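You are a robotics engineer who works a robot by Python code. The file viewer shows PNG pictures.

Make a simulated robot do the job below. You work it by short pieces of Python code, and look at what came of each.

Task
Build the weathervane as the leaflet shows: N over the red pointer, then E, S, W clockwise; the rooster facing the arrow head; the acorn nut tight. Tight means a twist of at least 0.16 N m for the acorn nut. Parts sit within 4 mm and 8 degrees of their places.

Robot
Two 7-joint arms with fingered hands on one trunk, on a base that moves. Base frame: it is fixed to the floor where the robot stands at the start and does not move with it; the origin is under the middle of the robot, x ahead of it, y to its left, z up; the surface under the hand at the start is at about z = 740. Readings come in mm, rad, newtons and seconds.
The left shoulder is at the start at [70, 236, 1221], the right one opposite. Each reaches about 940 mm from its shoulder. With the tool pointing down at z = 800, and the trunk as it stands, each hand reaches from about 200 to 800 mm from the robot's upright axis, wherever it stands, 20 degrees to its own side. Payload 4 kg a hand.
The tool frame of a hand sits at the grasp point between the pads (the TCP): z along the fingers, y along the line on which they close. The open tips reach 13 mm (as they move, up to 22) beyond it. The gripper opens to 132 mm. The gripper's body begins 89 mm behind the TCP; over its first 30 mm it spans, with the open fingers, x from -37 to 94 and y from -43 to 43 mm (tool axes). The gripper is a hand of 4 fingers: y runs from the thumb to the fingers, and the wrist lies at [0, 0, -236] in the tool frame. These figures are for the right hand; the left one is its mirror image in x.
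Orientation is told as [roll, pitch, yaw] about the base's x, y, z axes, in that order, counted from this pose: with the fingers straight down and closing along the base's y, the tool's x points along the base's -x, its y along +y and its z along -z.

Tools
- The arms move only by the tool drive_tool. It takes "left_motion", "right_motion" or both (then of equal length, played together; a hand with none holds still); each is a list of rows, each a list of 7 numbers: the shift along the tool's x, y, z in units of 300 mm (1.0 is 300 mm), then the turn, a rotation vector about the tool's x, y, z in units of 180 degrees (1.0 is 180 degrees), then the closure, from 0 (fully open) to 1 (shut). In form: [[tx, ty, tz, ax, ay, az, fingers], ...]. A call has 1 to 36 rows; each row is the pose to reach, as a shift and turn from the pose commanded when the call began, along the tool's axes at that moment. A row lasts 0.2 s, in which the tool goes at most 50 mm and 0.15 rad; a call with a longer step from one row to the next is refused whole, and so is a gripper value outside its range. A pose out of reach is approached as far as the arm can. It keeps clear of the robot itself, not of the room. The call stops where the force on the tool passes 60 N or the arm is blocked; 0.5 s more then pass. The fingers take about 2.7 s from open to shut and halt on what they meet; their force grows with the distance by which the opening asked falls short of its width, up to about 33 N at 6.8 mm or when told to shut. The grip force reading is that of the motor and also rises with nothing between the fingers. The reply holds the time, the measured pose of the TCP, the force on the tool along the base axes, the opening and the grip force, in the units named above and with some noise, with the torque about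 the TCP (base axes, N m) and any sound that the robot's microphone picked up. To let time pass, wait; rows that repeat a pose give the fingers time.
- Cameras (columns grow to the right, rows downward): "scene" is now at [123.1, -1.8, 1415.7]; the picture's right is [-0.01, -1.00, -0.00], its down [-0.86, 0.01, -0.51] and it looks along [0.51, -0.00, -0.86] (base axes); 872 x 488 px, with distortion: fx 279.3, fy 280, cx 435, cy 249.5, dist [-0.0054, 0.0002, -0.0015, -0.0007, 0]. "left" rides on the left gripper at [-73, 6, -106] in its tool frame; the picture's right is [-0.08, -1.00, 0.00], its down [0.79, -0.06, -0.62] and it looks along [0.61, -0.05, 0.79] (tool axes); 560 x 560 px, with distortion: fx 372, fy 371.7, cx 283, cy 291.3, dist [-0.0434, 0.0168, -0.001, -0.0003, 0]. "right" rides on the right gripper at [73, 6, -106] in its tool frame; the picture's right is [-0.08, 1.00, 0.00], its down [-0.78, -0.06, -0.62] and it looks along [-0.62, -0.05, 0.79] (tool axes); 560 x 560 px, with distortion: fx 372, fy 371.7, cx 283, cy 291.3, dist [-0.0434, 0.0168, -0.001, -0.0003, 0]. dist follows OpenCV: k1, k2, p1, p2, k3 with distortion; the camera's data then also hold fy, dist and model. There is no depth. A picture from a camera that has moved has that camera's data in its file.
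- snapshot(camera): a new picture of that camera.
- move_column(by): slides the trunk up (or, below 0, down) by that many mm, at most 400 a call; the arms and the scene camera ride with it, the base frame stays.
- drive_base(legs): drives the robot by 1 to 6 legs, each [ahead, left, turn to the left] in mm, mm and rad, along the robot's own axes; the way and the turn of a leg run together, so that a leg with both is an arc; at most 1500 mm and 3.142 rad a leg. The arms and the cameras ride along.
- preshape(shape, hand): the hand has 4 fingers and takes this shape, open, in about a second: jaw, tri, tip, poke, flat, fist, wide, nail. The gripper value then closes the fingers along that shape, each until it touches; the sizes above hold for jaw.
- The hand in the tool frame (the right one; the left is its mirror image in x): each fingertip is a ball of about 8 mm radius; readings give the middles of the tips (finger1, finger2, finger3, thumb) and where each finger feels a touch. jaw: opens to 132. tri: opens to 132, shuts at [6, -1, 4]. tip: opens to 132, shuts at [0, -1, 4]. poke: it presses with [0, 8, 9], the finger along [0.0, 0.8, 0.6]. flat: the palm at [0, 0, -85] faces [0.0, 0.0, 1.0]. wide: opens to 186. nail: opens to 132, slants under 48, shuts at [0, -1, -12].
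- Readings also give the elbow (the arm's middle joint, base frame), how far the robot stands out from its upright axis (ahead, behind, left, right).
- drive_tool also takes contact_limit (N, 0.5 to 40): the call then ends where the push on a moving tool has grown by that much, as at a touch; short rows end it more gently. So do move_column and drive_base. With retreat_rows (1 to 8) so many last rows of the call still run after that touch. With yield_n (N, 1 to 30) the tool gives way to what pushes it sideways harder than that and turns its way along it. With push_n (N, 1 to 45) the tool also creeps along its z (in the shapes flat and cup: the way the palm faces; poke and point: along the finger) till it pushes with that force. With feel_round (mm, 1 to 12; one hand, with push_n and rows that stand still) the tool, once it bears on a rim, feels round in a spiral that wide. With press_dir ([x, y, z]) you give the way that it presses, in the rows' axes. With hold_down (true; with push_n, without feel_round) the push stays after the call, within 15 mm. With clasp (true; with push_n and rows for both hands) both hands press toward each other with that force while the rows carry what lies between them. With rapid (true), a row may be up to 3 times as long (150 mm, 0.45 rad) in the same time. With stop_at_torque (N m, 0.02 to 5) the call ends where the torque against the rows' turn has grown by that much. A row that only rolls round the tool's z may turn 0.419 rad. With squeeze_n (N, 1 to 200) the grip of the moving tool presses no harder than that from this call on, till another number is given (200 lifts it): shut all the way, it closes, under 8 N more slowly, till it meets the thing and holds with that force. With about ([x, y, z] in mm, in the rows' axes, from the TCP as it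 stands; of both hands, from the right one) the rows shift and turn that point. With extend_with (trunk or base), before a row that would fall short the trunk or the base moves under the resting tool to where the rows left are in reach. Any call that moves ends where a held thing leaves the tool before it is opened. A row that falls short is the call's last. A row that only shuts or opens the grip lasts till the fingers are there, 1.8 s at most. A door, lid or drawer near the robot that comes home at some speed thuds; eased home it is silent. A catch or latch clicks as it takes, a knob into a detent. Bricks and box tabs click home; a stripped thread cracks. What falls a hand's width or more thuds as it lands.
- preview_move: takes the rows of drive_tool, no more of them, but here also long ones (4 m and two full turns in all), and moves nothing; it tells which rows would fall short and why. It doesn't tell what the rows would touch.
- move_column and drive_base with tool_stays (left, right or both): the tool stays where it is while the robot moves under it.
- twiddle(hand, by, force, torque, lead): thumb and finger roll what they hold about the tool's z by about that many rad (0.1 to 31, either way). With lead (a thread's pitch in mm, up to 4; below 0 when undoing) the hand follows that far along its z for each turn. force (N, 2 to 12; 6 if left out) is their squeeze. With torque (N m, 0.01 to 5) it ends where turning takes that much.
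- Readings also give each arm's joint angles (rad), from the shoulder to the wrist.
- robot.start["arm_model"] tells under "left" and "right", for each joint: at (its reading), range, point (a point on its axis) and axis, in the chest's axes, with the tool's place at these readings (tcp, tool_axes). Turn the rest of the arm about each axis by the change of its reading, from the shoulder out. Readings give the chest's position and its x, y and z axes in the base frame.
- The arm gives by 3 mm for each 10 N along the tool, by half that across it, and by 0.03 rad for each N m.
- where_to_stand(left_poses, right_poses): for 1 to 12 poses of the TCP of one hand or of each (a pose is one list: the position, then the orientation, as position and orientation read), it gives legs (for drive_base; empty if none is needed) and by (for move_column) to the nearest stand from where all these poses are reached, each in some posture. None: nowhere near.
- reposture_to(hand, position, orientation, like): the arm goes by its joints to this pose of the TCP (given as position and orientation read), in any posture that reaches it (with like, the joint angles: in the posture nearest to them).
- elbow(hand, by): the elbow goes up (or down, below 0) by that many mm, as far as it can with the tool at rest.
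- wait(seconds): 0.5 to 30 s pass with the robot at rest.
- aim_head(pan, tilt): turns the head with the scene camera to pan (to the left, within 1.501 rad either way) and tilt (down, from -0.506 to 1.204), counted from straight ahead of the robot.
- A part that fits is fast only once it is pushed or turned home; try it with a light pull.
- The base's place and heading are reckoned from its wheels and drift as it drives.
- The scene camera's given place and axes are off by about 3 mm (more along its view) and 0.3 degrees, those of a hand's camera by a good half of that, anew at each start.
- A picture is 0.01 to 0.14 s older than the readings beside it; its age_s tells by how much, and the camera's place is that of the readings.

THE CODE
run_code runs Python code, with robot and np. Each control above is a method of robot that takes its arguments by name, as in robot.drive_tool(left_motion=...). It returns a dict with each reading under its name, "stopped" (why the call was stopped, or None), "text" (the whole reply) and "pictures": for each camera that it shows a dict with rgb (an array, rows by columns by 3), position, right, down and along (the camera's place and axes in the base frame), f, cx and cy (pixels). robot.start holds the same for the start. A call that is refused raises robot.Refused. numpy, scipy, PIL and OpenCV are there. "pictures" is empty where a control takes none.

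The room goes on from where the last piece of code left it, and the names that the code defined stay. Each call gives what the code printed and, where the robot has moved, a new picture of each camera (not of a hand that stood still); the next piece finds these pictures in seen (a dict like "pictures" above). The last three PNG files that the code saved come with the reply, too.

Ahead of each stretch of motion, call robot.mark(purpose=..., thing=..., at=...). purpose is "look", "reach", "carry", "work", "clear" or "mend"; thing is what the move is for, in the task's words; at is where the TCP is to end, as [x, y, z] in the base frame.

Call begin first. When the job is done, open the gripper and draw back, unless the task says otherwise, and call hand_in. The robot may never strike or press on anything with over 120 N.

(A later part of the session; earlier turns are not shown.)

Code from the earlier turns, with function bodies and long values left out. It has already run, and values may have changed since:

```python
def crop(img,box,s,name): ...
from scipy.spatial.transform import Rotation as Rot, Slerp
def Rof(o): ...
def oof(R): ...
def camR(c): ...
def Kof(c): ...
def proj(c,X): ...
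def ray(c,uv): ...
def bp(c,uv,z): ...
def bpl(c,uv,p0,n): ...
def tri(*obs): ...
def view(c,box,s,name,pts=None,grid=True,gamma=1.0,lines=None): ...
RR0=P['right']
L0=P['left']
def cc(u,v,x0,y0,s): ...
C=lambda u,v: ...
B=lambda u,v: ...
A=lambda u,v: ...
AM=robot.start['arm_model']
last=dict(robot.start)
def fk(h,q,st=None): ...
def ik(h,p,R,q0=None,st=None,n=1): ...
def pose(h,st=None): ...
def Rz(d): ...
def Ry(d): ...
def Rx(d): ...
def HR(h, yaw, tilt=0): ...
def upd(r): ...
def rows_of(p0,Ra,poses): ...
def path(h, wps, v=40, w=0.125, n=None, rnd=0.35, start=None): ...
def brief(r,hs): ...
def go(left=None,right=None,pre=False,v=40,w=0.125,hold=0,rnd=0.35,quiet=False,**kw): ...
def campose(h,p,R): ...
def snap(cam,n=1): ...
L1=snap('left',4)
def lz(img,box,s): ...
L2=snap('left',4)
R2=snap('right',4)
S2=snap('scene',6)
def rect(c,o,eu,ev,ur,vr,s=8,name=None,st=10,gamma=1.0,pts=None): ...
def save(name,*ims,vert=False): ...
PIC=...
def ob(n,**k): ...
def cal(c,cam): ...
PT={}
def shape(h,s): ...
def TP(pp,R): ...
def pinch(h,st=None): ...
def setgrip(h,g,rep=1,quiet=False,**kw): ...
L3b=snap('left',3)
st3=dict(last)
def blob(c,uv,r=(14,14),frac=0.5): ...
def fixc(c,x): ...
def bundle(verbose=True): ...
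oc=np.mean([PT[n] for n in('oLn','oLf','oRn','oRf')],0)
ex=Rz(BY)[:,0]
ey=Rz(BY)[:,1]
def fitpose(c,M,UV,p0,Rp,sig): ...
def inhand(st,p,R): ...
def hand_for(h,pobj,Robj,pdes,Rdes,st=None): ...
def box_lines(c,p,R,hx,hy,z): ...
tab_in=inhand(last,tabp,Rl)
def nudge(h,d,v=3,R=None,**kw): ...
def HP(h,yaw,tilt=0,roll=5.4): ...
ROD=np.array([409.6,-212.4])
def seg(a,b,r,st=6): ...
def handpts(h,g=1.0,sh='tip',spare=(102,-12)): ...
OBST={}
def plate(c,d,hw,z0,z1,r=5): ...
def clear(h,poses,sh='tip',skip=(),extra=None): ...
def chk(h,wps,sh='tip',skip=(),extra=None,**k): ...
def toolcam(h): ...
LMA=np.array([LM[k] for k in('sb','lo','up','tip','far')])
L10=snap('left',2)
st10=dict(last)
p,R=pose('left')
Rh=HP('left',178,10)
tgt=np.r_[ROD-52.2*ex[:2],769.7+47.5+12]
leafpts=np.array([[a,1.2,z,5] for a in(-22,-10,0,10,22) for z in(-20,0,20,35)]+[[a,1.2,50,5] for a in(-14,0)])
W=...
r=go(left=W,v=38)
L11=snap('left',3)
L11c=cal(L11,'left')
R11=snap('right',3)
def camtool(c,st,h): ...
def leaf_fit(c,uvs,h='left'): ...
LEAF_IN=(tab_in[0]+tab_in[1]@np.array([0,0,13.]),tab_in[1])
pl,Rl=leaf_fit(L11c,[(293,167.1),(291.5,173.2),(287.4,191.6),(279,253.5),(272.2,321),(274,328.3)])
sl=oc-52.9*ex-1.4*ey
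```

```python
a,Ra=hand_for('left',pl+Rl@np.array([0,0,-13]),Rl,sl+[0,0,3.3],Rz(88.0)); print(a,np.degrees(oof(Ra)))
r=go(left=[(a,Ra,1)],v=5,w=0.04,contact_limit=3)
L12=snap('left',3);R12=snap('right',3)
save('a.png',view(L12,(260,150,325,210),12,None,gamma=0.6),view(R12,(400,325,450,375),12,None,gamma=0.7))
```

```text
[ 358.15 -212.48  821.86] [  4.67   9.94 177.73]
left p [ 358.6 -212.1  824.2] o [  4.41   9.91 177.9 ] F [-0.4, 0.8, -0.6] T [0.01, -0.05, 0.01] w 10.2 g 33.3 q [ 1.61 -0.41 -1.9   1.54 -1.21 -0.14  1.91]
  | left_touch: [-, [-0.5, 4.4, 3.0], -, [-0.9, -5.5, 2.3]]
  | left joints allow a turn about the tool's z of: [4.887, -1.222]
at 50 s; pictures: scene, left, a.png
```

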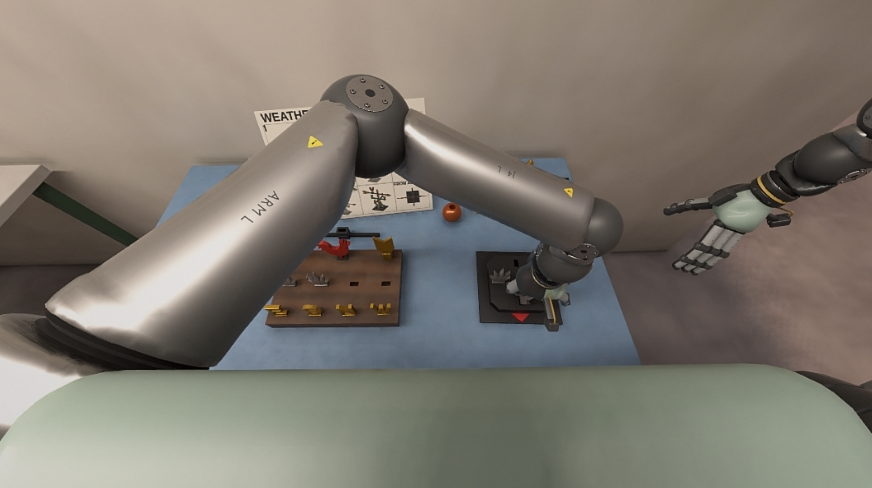

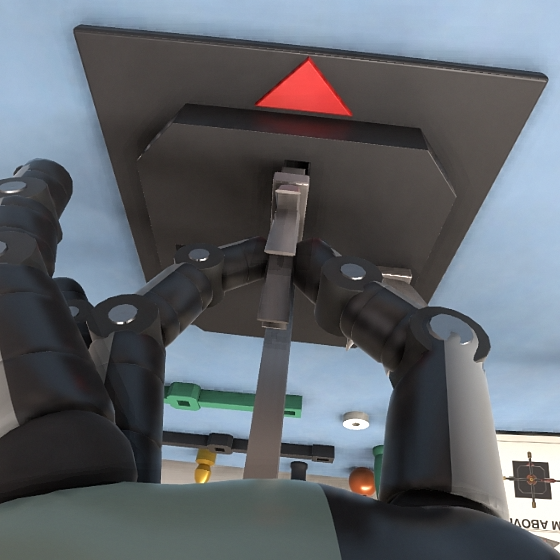

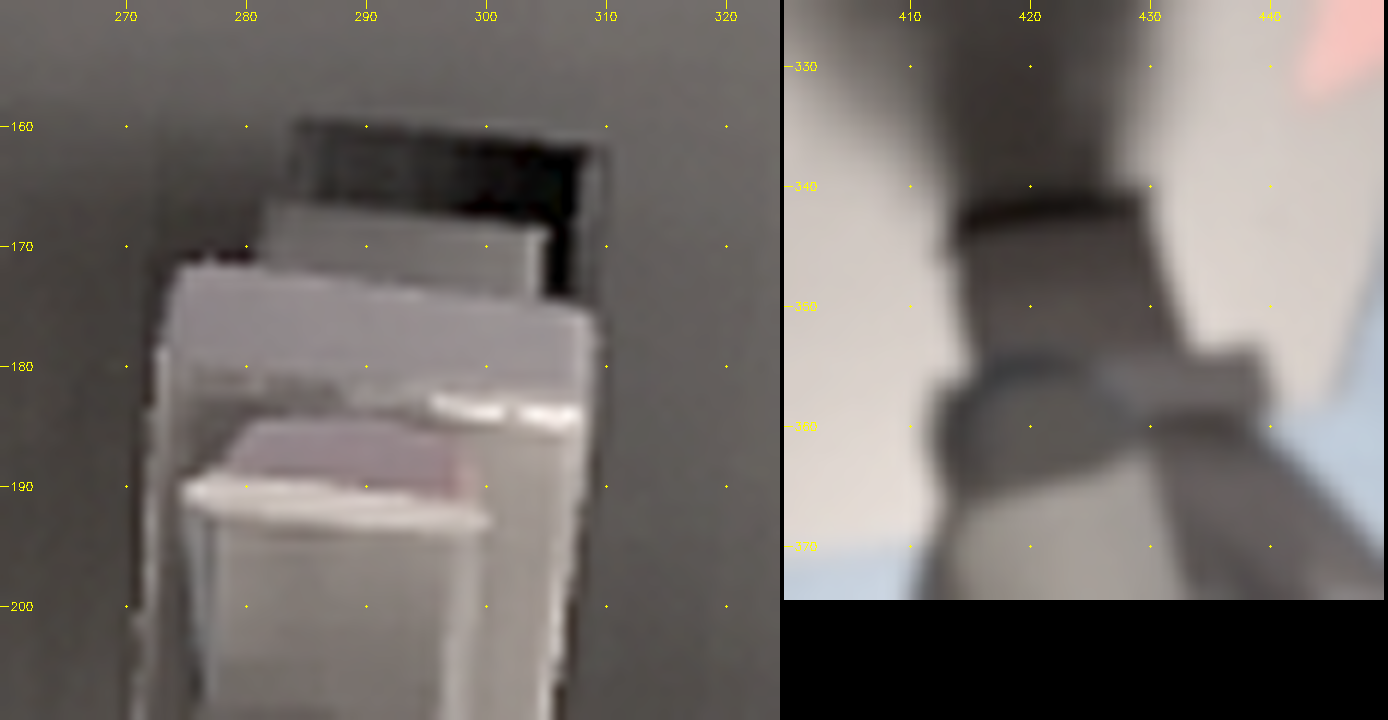

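```python
L12c=cal(L12,'left')
se=(bp(L12c,(284.3,159),769.7)+bp(L12c,(310.2,161.5),769.7))/2
for z in(771,772,773,774): print(z,bp(L12c,(293.3,167.2),z)-se)
d=se-bp(L12c,(293.3,167.2),773); dl=np.dot(d,ey)*ey; print(dl)
p,R=pose('left')
r=go(left=[(p+dl+[0,0,-1],R,1),(p+dl+[0,0,-24],R,1)],v=2.5,rnd=0.1,contact_limit=7)
```

```text
771 [ 2.7  -1.49  1.3 ]
772 [ 2.15 -1.44  2.3 ]
773 [ 1.59 -1.4   3.3 ]
774 [ 1.03 -1.36  4.3 ]
[0.04 1.35 0.  ]
left p [ 357.7 -211.5  805.6] o [  4.41   9.91 177.9 ] F [-0.1, 0.3, 0.8] T [0.01, -0.02, -0.02] w 10.1 g 33.0 q [ 1.58 -0.41 -1.91  1.52 -1.21 -0.17  1.89]
STOPPED stopped in row 12 (left hand): the force on the tool changed by as much as was asked; the commanded pose now lies on the row's line, as far along as the tool got
  | left_touch: [-, [0.1, 3.9, 2.8], -, [0.0, -5.8, 2.1]]
  | left joints allow a turn about the tool's z of: [4.887, -1.222]
  | stopped in row 12 (left hand): the force on the tool changed by as much as was asked; the commanded pose now lies on the row's line, as far along as the tool got
at 53 s; pictures: scene, left
```

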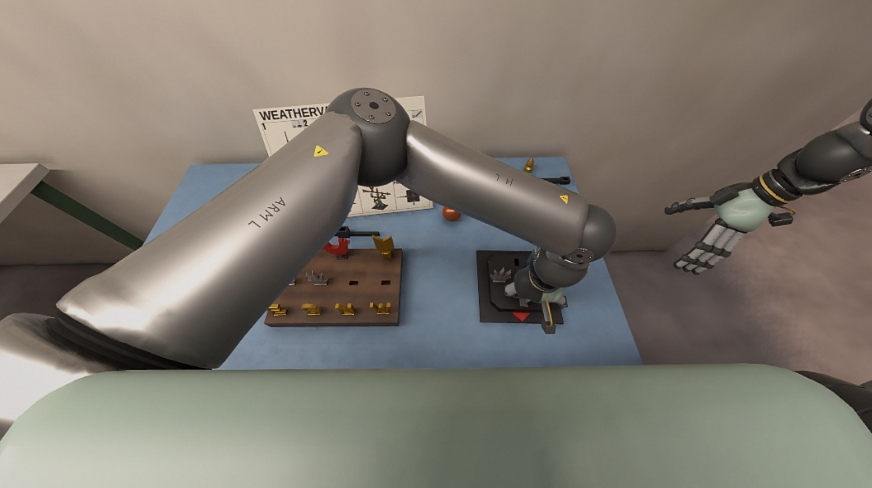

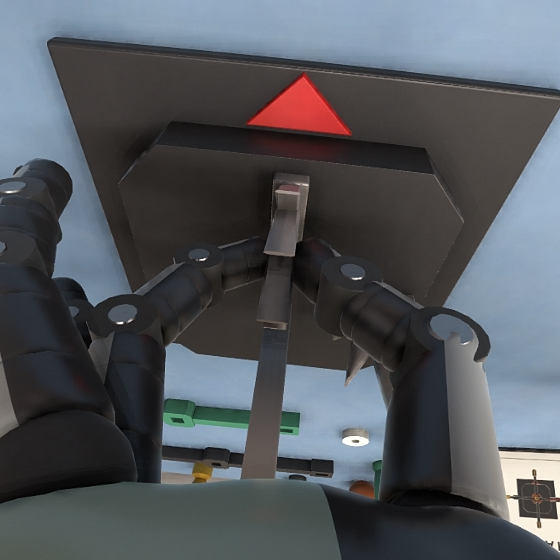

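```python
OBST['leafN']=plate(ROD-52*ex[:2],ex,24,770,830); del OBST['l3']
L12=snap('left',2);PIC['L11']=('left',L11)
p,R=pose('left'); Rg=HP('left',90,10,4.5); g2=np.array([406.8,281.8,805])
robot.mark(purpose='clear',thing='leaf',at=list(p+[-10,0,55]))
setgrip('left',0.8,quiet=True)
W=[(p+[-8,0,55],R,0.8),(p+[-20,85,75],R,0.8),(np.array([365,70,900]),HP('left',130,10),0.84),(TP(g2+[0,-40,80],Rg),Rg,0.84),(TP(g2+[0,0,45],Rg),Rg,0.84)]
chk('left',W)
robot.mark(purpose='reach',thing='leaf',at=list(TP(g2,Rg)))
r=go(left=W,v=40)
L13=snap('left',3);L13c=cal(L13,'left');R13=snap('right',3)
pts=proj(L13c,np.array([406.8,281.8,770])+LMA); print(pts)
save('a.png',view(L13,(265,115,335,285),6,None,pts=pts,gamma=0.7),view(R13,(360,315,470,425),8,None,gamma=0.7))
```

```text
clear {'rod': (22, 0), 'S': (22, 60), 'rooster': (17, 60), 'l2': (14, 60), 'leafN': (7, 2)}
left p [410.1 281.2 855. ] o [ 4.64 10.26 89.84] F [0.9, 0.4, -0.6] T [-0.01, -0.05, -0.01] w 21.8 g 0.1 q [ 1.88  1.09 -2.15  2.1  -1.13  0.14 -0.62]
  | left joints allow a turn about the tool's z of: [2.443, -3.665]
[[289.41 124.85]
 [286.31 132.78]
 [279.57 174.48]
 [274.37 230.2 ]
 [275.37 246.23]]
at 59 s; pictures: scene, left, a.png
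```

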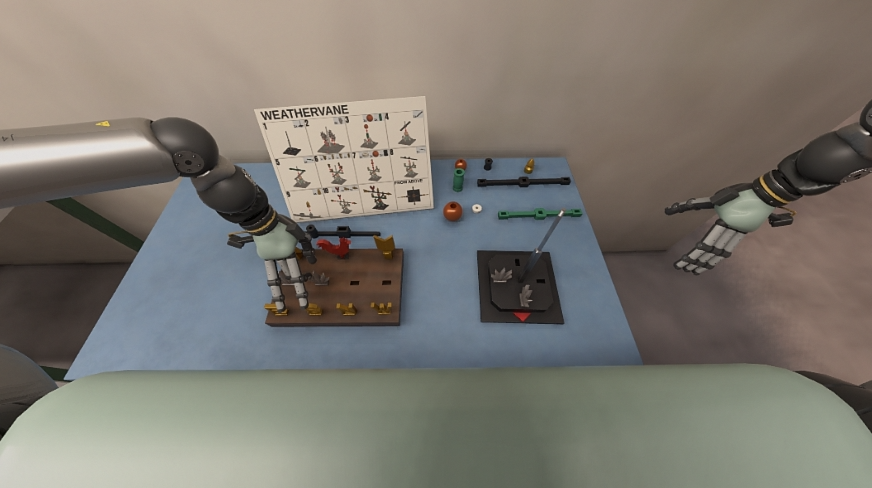

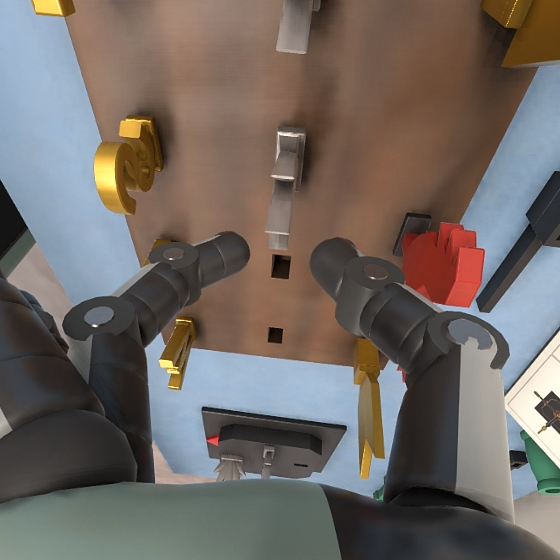

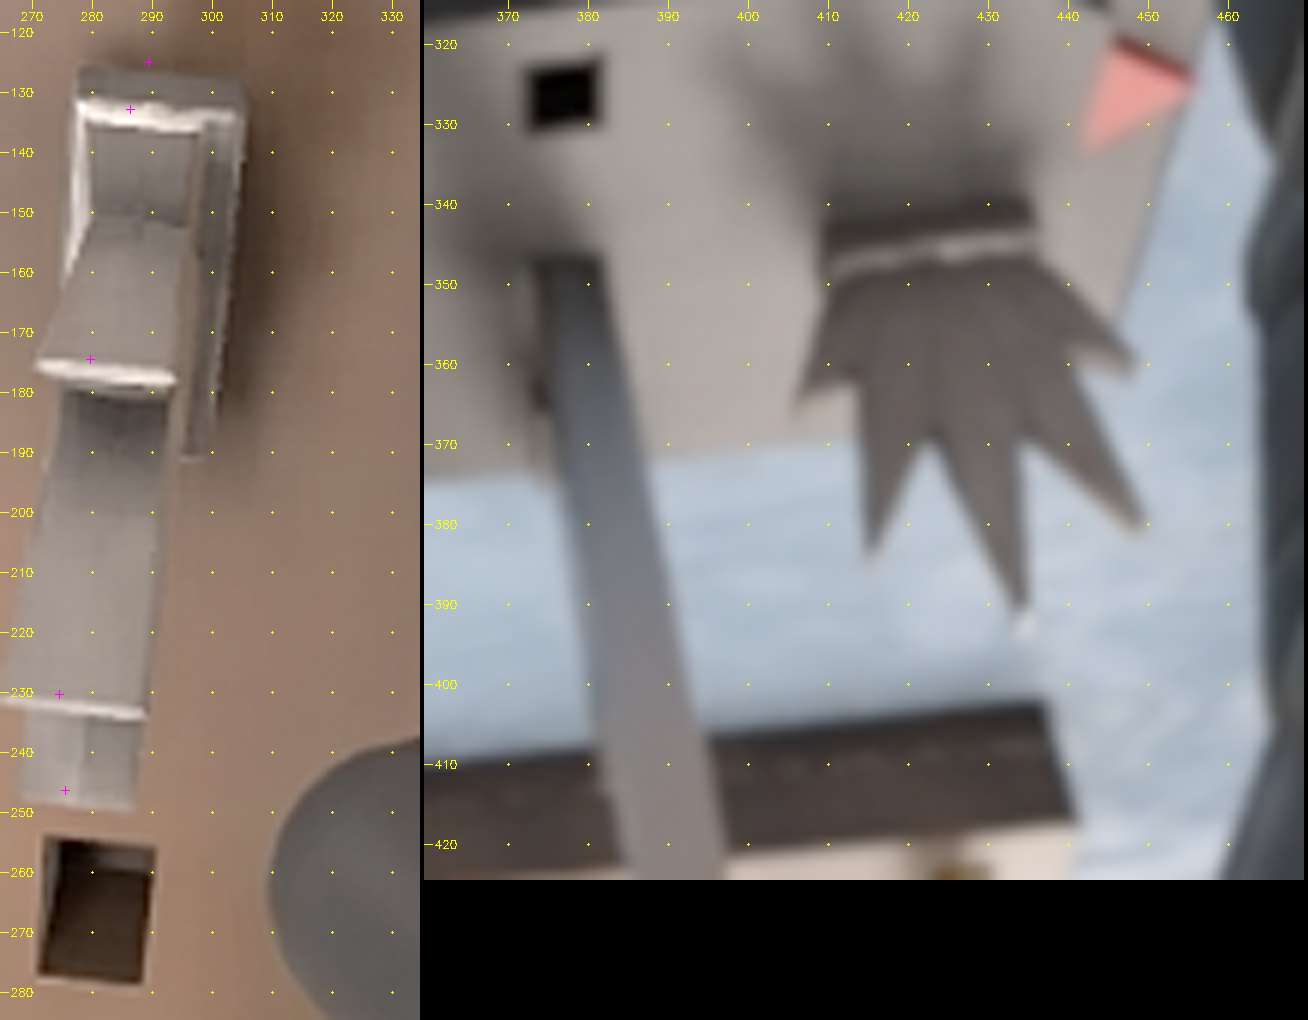

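```python
def camoff(c,h):
    # offset to add to a point seen in this picture to get it in terms of the hand's present reading
    a,Ra=pose(h); return a+Ra@np.array([73 if h=='right' else -73,6,-106.])-c['position']
o2,_,x,res=fitpose(L13c,LMA,[(291.7,126.9),(288.6,135),(282.2,176.7),(277.2,232.5),(277.6,249.2)],np.array([406.8,281.8,770]),np.eye(3),[5,5,.1,.002,.002,.002]); print(o2,res.ravel(),camoff(L13,'left'))
PIN=np.array([0,0.2,4.0])
g2=o2+[0,0,35]+camoff(L13,'left')
r=go(left=[(TP(g2+[0,0,22],Rg),Rg,0.84),(TP(g2,Rg),Rg,0.84)],v=12,contact_limit=5)
L14=snap('left',2)
view(L14,(220,160,350,335),6,'a.png',gamma=0.7);
```

```text
[407.91 280.83 770.03] [-0.14  0.21  0.16  0.3   0.09  0.34 -0.19 -0.08  0.09 -1.08] [-1.55 -1.18 -0.36]
left p [406.4 282.6 807.1] o [ 4.53 10.08 89.78] F [-0.3, -0.5, -0.1] T [-0.01, -0.01, 0.0] w 21.8 g 0.0 q [ 1.76  1.07 -2.18  2.05 -1.04  0.05 -0.66]
  | left joints allow a turn about the tool's z of: [2.443, -3.665]
at 61 s; pictures: scene, left, a.png
```

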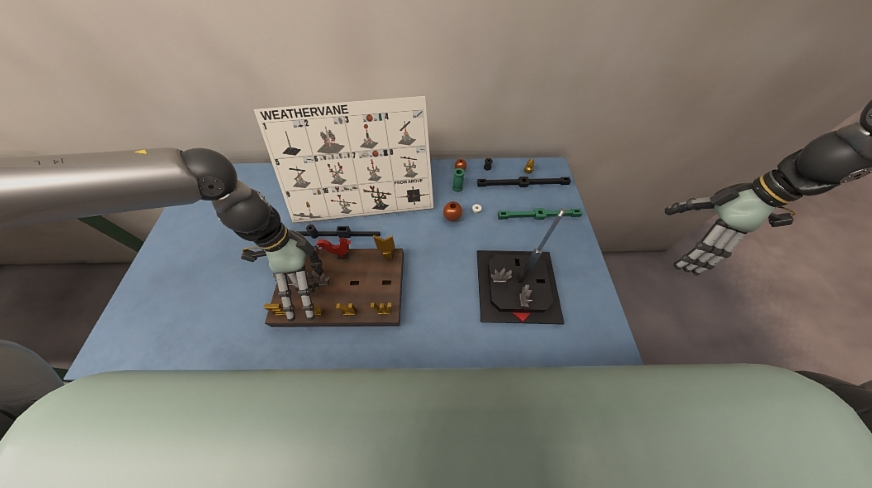

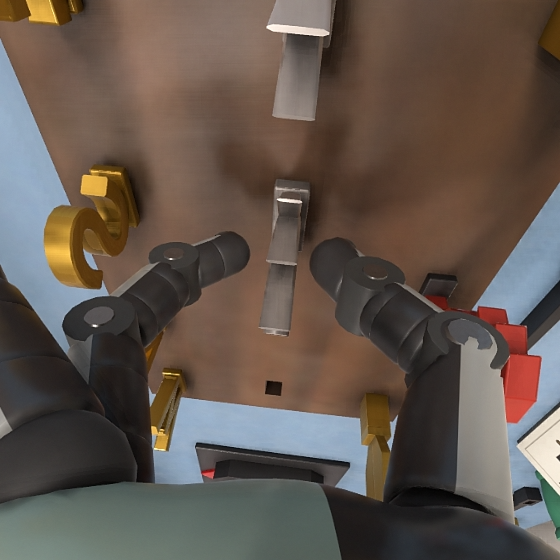

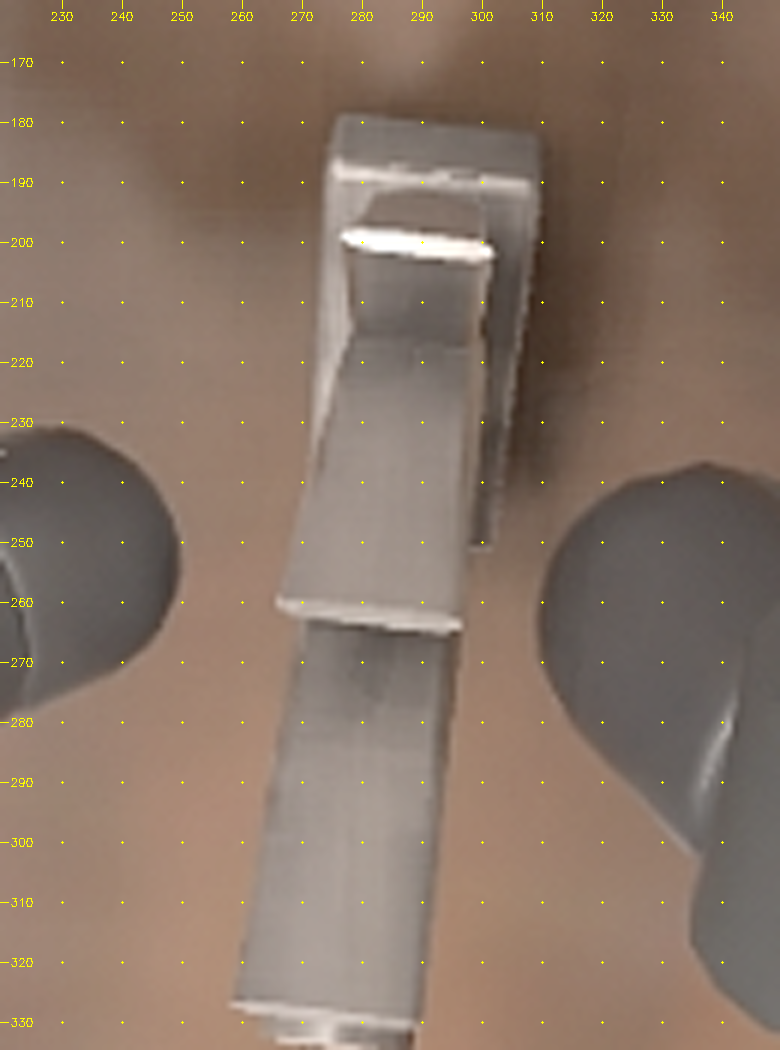

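```python
p,R=pose('left')
r=go(left=[(p+[0.8,-2.2,1.6],R,0.88)],quiet=True)
r=setgrip('left',1.0)
p,R=pose('left')
Rh=HP('left',-2,10,4.5); tgt=np.r_[ROD+52.2*ex[:2],769.7+47.5+12]
robot.mark(purpose='carry',thing='leaf',at=list(TP(tgt,Rh)))
r=go(left=[(p+[0,0,22],R,1)],v=12,quiet=True); brief(r,['left'])
W=[(p+[0,-12,115],R,1),(np.array([450,90,940]),HP('left',55,10),1),(TP(tgt+[25,95,75],Rh),Rh,1),(TP(tgt+[6,8,48],Rh),Rh,1),(TP(tgt,Rh),Rh,1)]
c=chk('left',W,skip=('l2',),extra=leafpts)
r=go(left=W,pre=True)
```

```text
left p [407.6 279.2 808.5] o [ 4.53 10.08 89.78] F [-0.3, -0.7, 0.4] T [0.04, 0.03, 0.02] w 7.7 g 33.4 q [ 1.76  1.07 -2.18  2.05 -1.04  0.05 -0.65]
  | left_touch: [-, [0.2, 5.5, 3.9], -, [-0.5, -5.1, 2.5]]
  | left joints allow a turn about the tool's z of: [2.443, -3.665]
[[-23.0, 90.6, -3.0], [0.1, 9.1, 3.9], [23.0, 92.3, -4.3], [-0.4, -11.0, 2.4]]
left p [407.  280.2 830.4] o [ 4.47 10.08 89.78] F [0.6, 0.6, -0.4] T [-0.01, 0.03, 0.01] w 7.7 g 32.9 q [ 1.81  1.09 -2.15  2.09 -1.1   0.09 -0.63]
  | left_touch: [-, [0.3, 5.0, 3.5], -, [0.3, -4.8, 2.9]]
  | left joints allow a turn about the tool's z of: [2.443, -3.665]
clear {'rod': (12, 68), 'S': (2, 0), 'rooster': (6, 0), 'leafL': (20, 68)}
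21 rows: left hand would fall short: row 18, 19, 20, 21 (row 18: joint 2, 5 at its end (1 is at the shoulder); short by 32.0 mm and 0.0 rad; no clear posture reaches the last pose from here; it does with the base 0.0 mm ahead and -100.0 to the left; it does with the tool turned by [-0.262, 0.0, 0.052] rad about the base axes; with extend_with the robot looks for a place from which the rows are in reach)
left fingertips at the last pose, as now bent (base frame): [[490.0, -137.0, 830.0], [464.0, -206.0, 828.0], [445.0, -136.0, 838.0], [464.0, -226.0, 828.0]]
at 65 s; pictures: scene, left
```

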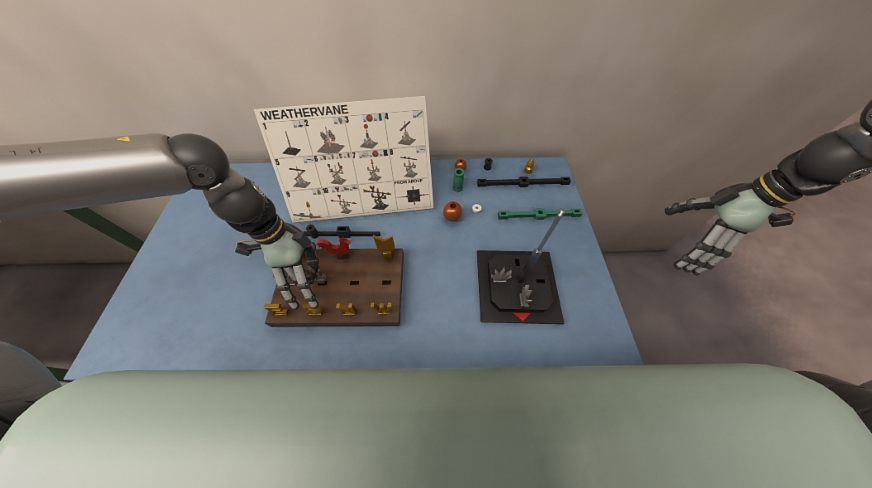

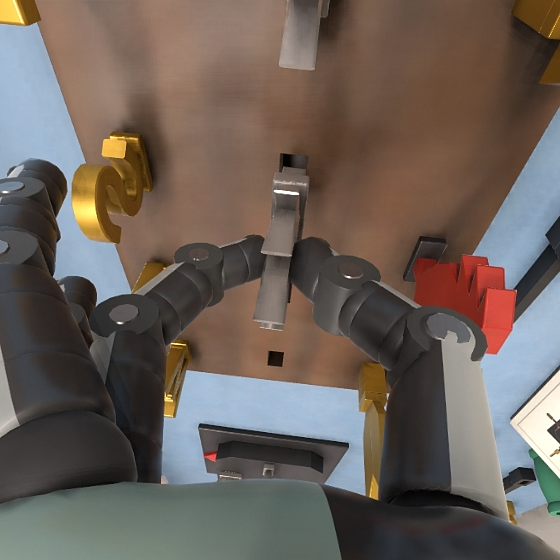

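```python
R2c=cal(R2,'right');R0c=cal(RR0,'right');S2c=cal(S2,'scene');L11c=cal(L11,'left');L2c=cal(L2,'left');L1c=cal(L1,'left')
view(R2,(0,0,560,260),2.5,'a.png',gamma=0.55)
print('table right edge',bp(R2c,(100,222),740),bp(R2c,(500,118),740),bp(R0c,(203,367),740), 'near corner',bp(S2c,(641,365),740))
for z in(0,100,200,300): print(z,'base corner',bp(R2c,(388,115),z),bp(R2c,(437,52),z),bp(R2c,(560,5),z),'legs',bp(R2c,(125,30),z))
for uv in[(465,100),(535,85),(395,0),(450,0),(0,218),(45,208)]: print(uv,bpl(R2c,uv,[0,-420,0],[0,1,0]),bpl(R2c,uv,[0,-400,0],[0,1,0]))
print('tube top',tri((S2c,C(176,161)),(R2c,(172.3,437.5))))
print('ball',tri((S2c,C(137,398)),(R2c,(245,408.5)),(L2c,(501,306)),(L1c,(43,141))))
print('sball',tri((S2c,C(185,118)),(R2c,(128.5,408.5)),(L11c,(360,475))))
print('spacer top',tri((S2c,C(352,95)),(R0c,(398,350))))
print('black hub',tri((S2c,C(565,210)),(R0c,(315.2,305.3)),(L11c,(218,441))))
print('arrow hub',tri((S2c,B(489,89)),(L1c,(510,100))),'sock',tri((S2c,B(715,97)),(L1c,(399,88))))
```

```text
table right edge [ 629.44 -459.    740.  ] [ 307.45 -471.11  740.  ] [ 886.82 -460.82  740.  ] near corner [ 210.61 -463.34  740.  ]
0 base corner [257.26 -62.31   0.  ] [ 136.47 -193.41    0.  ] [-125.21 -224.9     0.  ] legs [ 833.11 -421.77    0.  ]
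100 base corner [ 274.26 -120.41  100.  ] [ 165.73 -238.2   100.  ] [ -69.38 -266.5   100.  ] legs [ 791.65 -443.38  100.  ]
200 base corner [ 291.26 -178.51  200.  ] [ 195. -283.  200.] [ -13.56 -308.1   200.  ] legs [ 750.18 -464.99  200.  ]
300 base corner [ 308.26 -236.62  300.  ] [ 224.26 -327.79  300.  ] [  42.27 -349.7   300.  ] legs [ 708.72 -486.6   300.  ]
(465, 100) [ 288.24 -420.    620.93] [ 275.53 -400.    587.  ]
(535, 85) [ 225.06 -420.    623.08] [ 206.46 -400.    589.36]
(395, 0) [ 292.36 -420.    303.88] [ 280.03 -400.    240.41]
(450, 0) [ 229.41 -420.    362.84] [ 211.21 -400.    304.86]
(0, 218) [ 837.42 -420.    630.64] [ 875.87 -400.    597.62]
(45, 208) [ 768.49 -420.    633.53] [ 800.53 -400.    600.78]
tube top (array([748.58, -76.3 , 810.31]), [0.1, 0.1])
ball (array([633.85, -54.58, 766.26]), [0.2, 0.2, 1.8, 2.7])
sball (array([834.57, -89.39, 757.61]), [0.5, 0.6, 1.3])
spacer top (array([ 841.96, -181.52,  767.72]), [0.1, 0.2])
black hub (array([ 765.61, -290.3 ,  755.5 ]), [0.4, 0.7, 1.0])
arrow hub (array([572.35, 345.14, 778.03]), [0.5, 1.8]) sock (array([567.63, 254.34, 779.02]), [0.5, 2.0])
at 65 s; pictures: a.png
```

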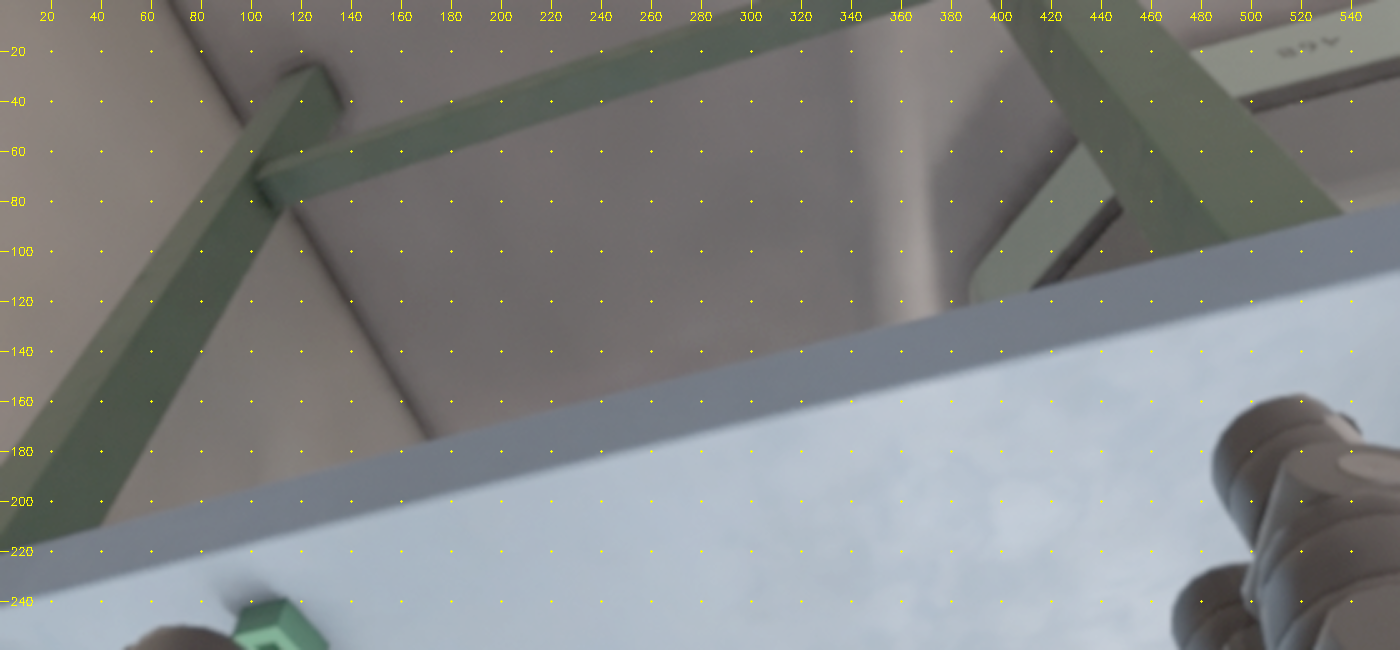

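```python
for uv in[(110,35),(127,25),(137,42)]: print(bp(R2c,uv,0))
for z in(40,80,120,160): print(z,[bp(R2c,uv,z)[:2].round() for uv in[(476,20),(555,0),(432,57),(388,112)]])
def stand(dx,dy,dz):
    s=dict(last); s['chest position']=np.array([3.5+dx,-0.5+dy,1220+dz]); return s
QS={'left':np.array([1.75,0.3,-2.0,1.8,-1.0,0,0]),'right':np.array([1.75,0.5,-2.0,1.8,-1.0,0,0])}
def feas(h,p,R,s):
    best=None
    for q7 in(-1.6,1.6):
        q0=QS[h].copy();q0[6]=q7
        q,e=ik(h,np.array(p,float),R,q0,s)
        rg=np.array(AM[h]['range']); m=np.minimum(q-rg[:,0],rg[:,1]-q)
        sc=(e>1.5,-m.min() if e<=1.5 else e)
        if best is None or sc<best[0]: best=(sc,q,e,m)
    sc,q,e,m=best
    return ('X%.0f'%e if e>1.5 else '%.2f(j%d)'%(m.min(),m.argmin()+1))
T={'farslot':('left',[461,-214,830],HP('left',-2,10)),'rightslot':('left',[407,-265,830],HP('left',-92,10)),'leaf1':('left',[407,363,810],HP('left',90,10)),
'tube':('right',[749,-76,800],HP('right',10,38)),'ball':('right',[634,-55,768],HP('right',10,35)),'rodtop0':('right',[409,-212,1135],HP('right',70,38)),'rodlow':('right',[409,-212,835],HP('right',45,38)),
'bbar':('right',[765,-348,752],HP('right',90,0)),'bbartop':('right',[351,-210,1075],HP('right',0,0)),'bbartop2':('right',[467,-214,1075],HP('right',180,0)),'spacer':('right',[842,-181,762],HP('right',0,35)),'sball':('right',[835,-89,762],HP('right',10,35)),'nut':('right',[822,-316,770],HP('right',0,0)),'nuttop':('right',[409,-212,1085],HP('right',30,0)),
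'S':('left',[519,-216,960],HP('left',0,0)),'N':('left',[300,-209,960],HP('left',180,0)),'W':('left',[406,-322,975],HP('left',-90,0))}
for dx,dy,dz in[(75,-85,-100),(75,-85,0),(75,-85,100),(75,-85,230),(150,-85,-100),(150,-85,230)]:
    s=stand(dx,dy,dz); print((dx,dy,dz),{k:feas(h,p,R,s) for k,(h,p,R) in T.items()})
```

```text
[ 872.02 -421.91    0.  ]
[ 823.2  -429.31    0.  ]
[ 819.88 -392.88    0.  ]
40 [array([  69., -257.]), array([ -90., -254.]), array([ 159., -203.]), array([264., -94.])]
80 [array([  84., -273.]), array([ -68., -270.]), array([ 170., -221.]), array([ 271., -117.])]
120 [array([  99., -289.]), array([ -46., -286.]), array([ 181., -240.]), array([ 277., -140.])]
160 [array([ 114., -305.]), array([ -24., -302.]), array([ 193., -258.]), array([ 284., -162.])]
(75, -85, -100) {'farslot': '0.11(j2)', 'rightslot': 'X18', 'leaf1': 'X25', 'tube': '0.49(j5)', 'ball': '0.41(j5)', 'rodtop0': '0.13(j4)', 'rodlow': 'X49', 'bbar': '0.04(j3)', 'bbartop': '0.07(j4)', 'bbartop2': '0.23(j5)', 'spacer': '0.56(j5)', 'sball': '0.59(j5)', 'nut': 'X8', 'nuttop': '0.24(j5)', 'S': '0.11(j2)', 'N': '0.31(j2)', 'W': 'X8'}
(75, -85, 0) {'farslot': '0.08(j2)', 'rightslot': 'X21', 'leaf1': '0.18(j5)', 'tube': '0.70(j5)', 'ball': '0.59(j5)', 'rodtop0': 'X9', 'rodlow': 'X4', 'bbar': 'X6', 'bbartop': 'X21', 'bbartop2': '0.30(j4)', 'spacer': '0.72(j2)', 'sball': '0.56(j2)', 'nut': 'X16', 'nuttop': '0.11(j4)', 'S': '0.10(j2)', 'N': '0.19(j2)', 'W': 'X17'}
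(75, -85, 100) {'farslot': '0.05(j2)', 'rightslot': 'X20', 'leaf1': '0.42(j5)', 'tube': '0.69(j2)', 'ball': '0.75(j2)', 'rodtop0': 'X22', 'rodlow': '0.23(j4)', 'bbar': 'X24', 'bbartop': 'X31', 'bbartop2': '0.25(j4)', 'spacer': '0.56(j2)', 'sball': '0.36(j2)', 'nut': 'X35', 'nuttop': '0.05(j4)', 'S': '0.08(j2)', 'N': '0.12(j2)', 'W': 'X20'}
(75, -85, 230) {'farslot': '0.05(j2)', 'rightslot': '0.09(j2)', 'leaf1': '0.62(j5)', 'tube': '0.44(j2)', 'ball': '0.57(j2)', 'rodtop0': '0.00(j4)', 'rodlow': '0.63(j4)', 'bbar': 'X67', 'bbartop': 'X6', 'bbartop2': '0.33(j5)', 'spacer': 'X49', 'sball': 'X61', 'nut': 'X80', 'nuttop': '0.15(j4)', 'S': '0.12(j2)', 'N': '0.16(j2)', 'W': 'X20'}
(150, -85, -100) {'farslot': '0.12(j2)', 'rightslot': 'X30', 'leaf1': 'X73', 'tube': '0.44(j5)', 'ball': '0.36(j5)', 'rodtop0': 'X10', 'rodlow': 'X92', 'bbar': '0.27(j5)', 'bbartop': 'X20', 'bbartop2': '0.22(j5)', 'spacer': '0.50(j5)', 'sball': '0.52(j5)', 'nut': '0.30(j5)', 'nuttop': '0.08(j4)', 'S': '0.16(j2)', 'N': '0.22(j2)', 'W': 'X9'}
(150, -85, 230) {'farslot': '0.13(j2)', 'rightslot': '0.15(j2)', 'leaf1': '0.76(j5)', 'tube': '0.63(j2)', 'ball': '0.66(j2)', 'rodtop0': 'X43', 'rodlow': '0.55(j4)', 'bbar': 'X26', 'bbartop': 'X45', 'bbartop2': '0.13(j4)', 'spacer': '0.32(j4)', 'sball': 'X10', 'nut': 'X35', 'nuttop': 'X12', 'S': '0.07(j2)', 'N': '0.04(j2)', 'W': 'X24'}
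at 65 s; pictures: none, as the robot has not moved
```

```python
CA0=np.array(robot.start['chest axes'])
def stand(dx,dy,dz,yaw=0):
    s=dict(last); s['chest position']=np.array([3.5+dx,-0.5+dy,1220+dz]); s['chest axes']=(Rz(yaw)@CA0.T).T; return s
T={'farslot':('left',[461,-214,830],HP('left',-2,10)),'rightslot':('left',[407,-265,830],HP('left',-92,8,4)),'leaf1':('left',[407,363,810],HP('left',90,8)),
'Epick':('left',[332,364,805],HP('left',90,5)),'Wpick':('left',[332,121,805],HP('left',90,0)),'Npick':('left',[332,202,805],HP('left',90,5)),
'tube':('right',[749,-76,800],HP('right',20,38)),'rodtop':('right',[409,-212,1135],HP('right',130,38)),'rodlow':('right',[409,-212,835],HP('right',130,38)),
'bbar':('right',[765,-348,752],HP('right',90,0,0)),'bbartop2':('right',[467,-214,1075],HP('right',178,0,0)),'gbartop':('right',[407,-270,1075],HP('right',88,0,0)),'gbarlow':('right',[407,-270,917],HP('right',88,0,0)),'spacer':('right',[842,-181,762],HP('right',10,35)),'nuttop':('right',[409,-212,1085],HP('right',90,0,0)),
'S':('left',[519,-216,960],HP('left',0,5)),'N':('left',[300,-209,960],HP('left',180,5)),'W':('left',[406,-322,975],HP('left',-92,-8))}
for a in[(85,-85,0,0),(85,-85,0,-6),(100,-85,0,-8),(60,-100,0,-5),(0,-150,0,0)]:
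    s=stand(*a); print(a,{k:feas(h,p,R,s) for k,(h,p,R) in T.items()})
```

```text
(85, -85, 0, 0) {'farslot': '0.09(j2)', 'rightslot': 'X16', 'leaf1': '0.17(j5)', 'Epick': '0.28(j4)', 'Wpick': 'X2', 'Npick': '0.02(j4)', 'tube': '0.74(j5)', 'rodtop': '0.36(j5)', 'rodlow': '0.41(j5)', 'bbar': '0.31(j5)', 'bbartop2': '0.24(j4)', 'gbartop': '0.00(j4)', 'gbarlow': 'X5', 'spacer': '0.78(j2)', 'nuttop': '0.07(j4)', 'S': '0.09(j2)', 'N': '0.12(j2)', 'W': '0.01(j2)'}
(85, -85, 0, -6) {'farslot': '0.21(j2)', 'rightslot': '0.00(j2)', 'leaf1': '0.43(j4)', 'Epick': '0.25(j4)', 'Wpick': 'X15', 'Npick': 'X7', 'tube': '0.67(j2)', 'rodtop': '0.41(j5)', 'rodlow': '0.42(j5)', 'bbar': '0.04(j3)', 'bbartop2': '0.33(j4)', 'gbartop': '0.08(j4)', 'gbarlow': '0.06(j4)', 'spacer': '0.60(j2)', 'nuttop': '0.15(j4)', 'S': '0.22(j2)', 'N': '0.18(j2)', 'W': '0.10(j2)'}
(100, -85, 0, -8) {'farslot': '0.25(j2)', 'rightslot': '0.00(j2)', 'leaf1': '0.38(j4)', 'Epick': '0.21(j4)', 'Wpick': 'X27', 'Npick': 'X17', 'tube': '0.64(j2)', 'rodtop': '0.42(j5)', 'rodlow': '0.42(j5)', 'bbar': '0.16(j3)', 'bbartop2': '0.30(j4)', 'gbartop': '0.06(j4)', 'gbarlow': '0.03(j4)', 'spacer': '0.59(j2)', 'nuttop': '0.13(j4)', 'S': '0.27(j2)', 'N': '0.17(j2)', 'W': '0.12(j2)'}
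(60, -100, 0, -5) {'farslot': '0.23(j2)', 'rightslot': '0.00(j2)', 'leaf1': '0.39(j5)', 'Epick': '0.34(j4)', 'Wpick': '0.00(j4)', 'Npick': '0.05(j4)', 'tube': '0.61(j2)', 'rodtop': '0.42(j5)', 'rodlow': '0.43(j5)', 'bbar': 'X10', 'bbartop2': '0.35(j5)', 'gbartop': '0.16(j4)', 'gbarlow': '0.13(j4)', 'spacer': '0.51(j2)', 'nuttop': '0.23(j4)', 'S': '0.23(j2)', 'N': '0.23(j4)', 'W': '0.14(j2)'}
(0, -150, 0, 0) {'farslot': '0.21(j2)', 'rightslot': '0.05(j2)', 'leaf1': '0.18(j5)', 'Epick': '0.50(j5)', 'Wpick': '0.23(j4)', 'Npick': '0.21(j5)', 'tube': '0.49(j2)', 'rodtop': '0.43(j5)', 'rodlow': '0.44(j5)', 'bbar': 'X32', 'bbartop2': '0.35(j5)', 'gbartop': '0.32(j5)', 'gbarlow': '0.31(j4)', 'spacer': 'X8', 'nuttop': '0.36(j5)', 'S': '0.18(j2)', 'N': '0.24(j4)', 'W': '0.20(j2)'}
at 65 s; pictures: none, as the robot has not moved
```

```python
p,R=pose('left')
robot.mark(purpose='carry',thing='leaf',at=list(TP(tgt,Rh)))
r=go(left=[(p+[0,-8,60],R,1),(p+[25,-50,125],HP('left',70,10,4.5),1)],v=35)
r=upd(robot.drive_base(legs=[[0,-135,-0.07]])); print(r['text'])
```

```text
left p [433.4 228.4 956.3] o [ 4.58  9.74 70.42] F [0.6, 0.4, -0.3] T [-0.02, -0.01, -0.01] w 7.8 g 33.0 q [ 2.03  0.9  -2.02  2.08 -1.29  0.38 -0.76]
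  | left_touch: [-, [-0.1, 5.5, 4.4], -, [0.7, -4.4, 2.9]]
  | left joints allow a turn about the tool's z of: [2.269, -3.665]
clock: 68.3
left_position: [441.9, 64.4, 956.1]
left_orientation: [0.081, 0.17, 1.162]
left_contact_force: [0.0, -1.3, -0.5]
left_torque: [-0.01, 0.0, -0.01]
left_width: 7.8
left_grip_force: 32.5
left_shape: tip
left_fingertips: [[-23.5, 77.9, 4.1], [0.1, 9.1, 3.9], [23.0, 76.8, 4.3], [-0.4, -11.0, 2.4]]
left_touch: [-, [0.1, 4.8, 4.4], -, [-0.8, -5.2, 3.0]]
left_joint angles: [2.033, 0.901, -2.021, 2.079, -1.293, 0.379, -0.763]
left_elbow: [319.1, 334.9, 1316.8]
right_position: [408.1, -703.3, 899.8]
right_orientation: [0.0, -0.26, 1.331]
right_contact_force: [-0.3, -0.1, -0.4]
right_torque: [-0.03, -0.02, 0.01]
right_width: 131.8
right_grip_force: 0.1
right_shape: jaw
right_fingertips: [[22.8, 74.0, 5.0], [0.7, 73.7, 5.1], [-23.1, 73.8, 4.1], [0.4, -75.6, 4.3]]
right_joint angles: [2.135, 1.4, -2.286, 1.497, -1.349, 0.353, -1.309]
right_elbow: [106.0, -718.3, 1251.2]
trunk travel left (down, up): [-701.0, 239.0]
robot x, y, heading: [-4.8, -134.4, -0.067]
stands out: [537.0, 288.0, 566.0, 666.0]
chest position: [-1.4, -136.7, 1221.6]
chest axes: [[0.9978, -0.0667, -0.003], [0.0667, 0.9978, 0.0012], [0.0029, -0.0014, 1.0]]
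head pan, tilt: [-0.01, 1.03]
at 68 s; pictures: scene, right, left
```

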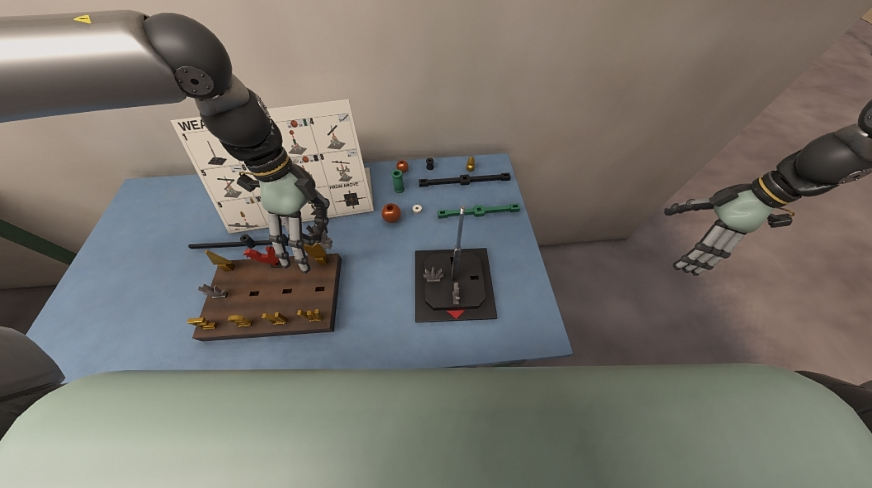

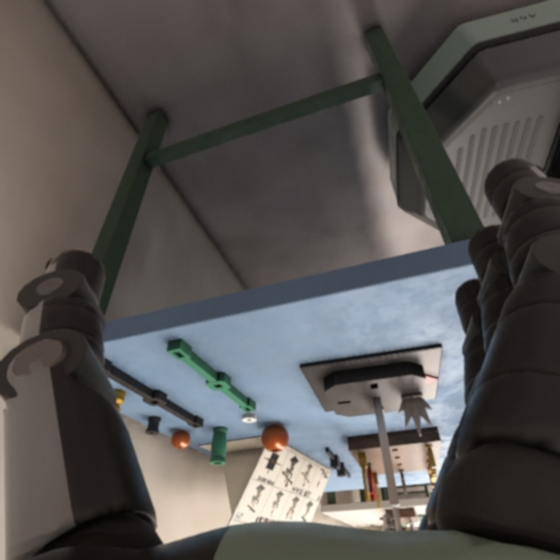

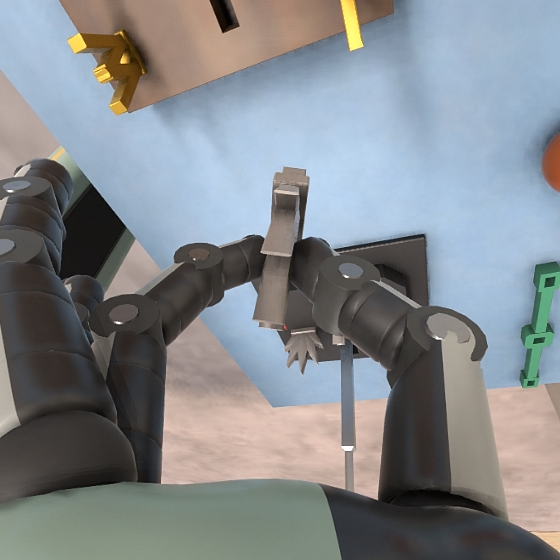

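```python
S15=snap('scene',4);L15=snap('left',2);R15=snap('right',3)
S15c=cal(S15,'scene');L15c=cal(L15,'left');R15c=cal(R15,'right')
kn=[PT[n] for n in('pNL','pFL','pFR','pNR','ptr','slotR','slotF','washer','gHub','gL','gR','rackNR','rackFR','nutTip')]
save('a.png',view(S15,(320,150,530,340),5,None,pts=proj(S15c,kn),gamma=0.7))
save('b.png',view(R15,(160,330,450,440),4,None,pts=proj(R15c,kn),gamma=0.7),view(L15,(320,220,560,400),4,None,pts=proj(L15c,kn),gamma=0.7),vert=True)
W=[(TP(tgt+[25,95,80],Rh),Rh,1),(TP(tgt+[8,8,50],Rh),Rh,1),(TP(tgt+[0,0,3],Rh),Rh,1)]
c=chk('left',W,skip=('l2',),extra=leafpts)
r=go(left=W,pre=True)
```

```text
clear {'rod': (12, 45), 'leafL': (21, 45)}
15 rows: every row is in reach
left fingertips at the last pose, as now bent (base frame): [[489.0, -137.0, 834.0], [463.0, -205.0, 832.0], [444.0, -137.0, 841.0], [462.0, -225.0, 833.0]]
at 68 s; pictures: scene, a.png, b.png
```

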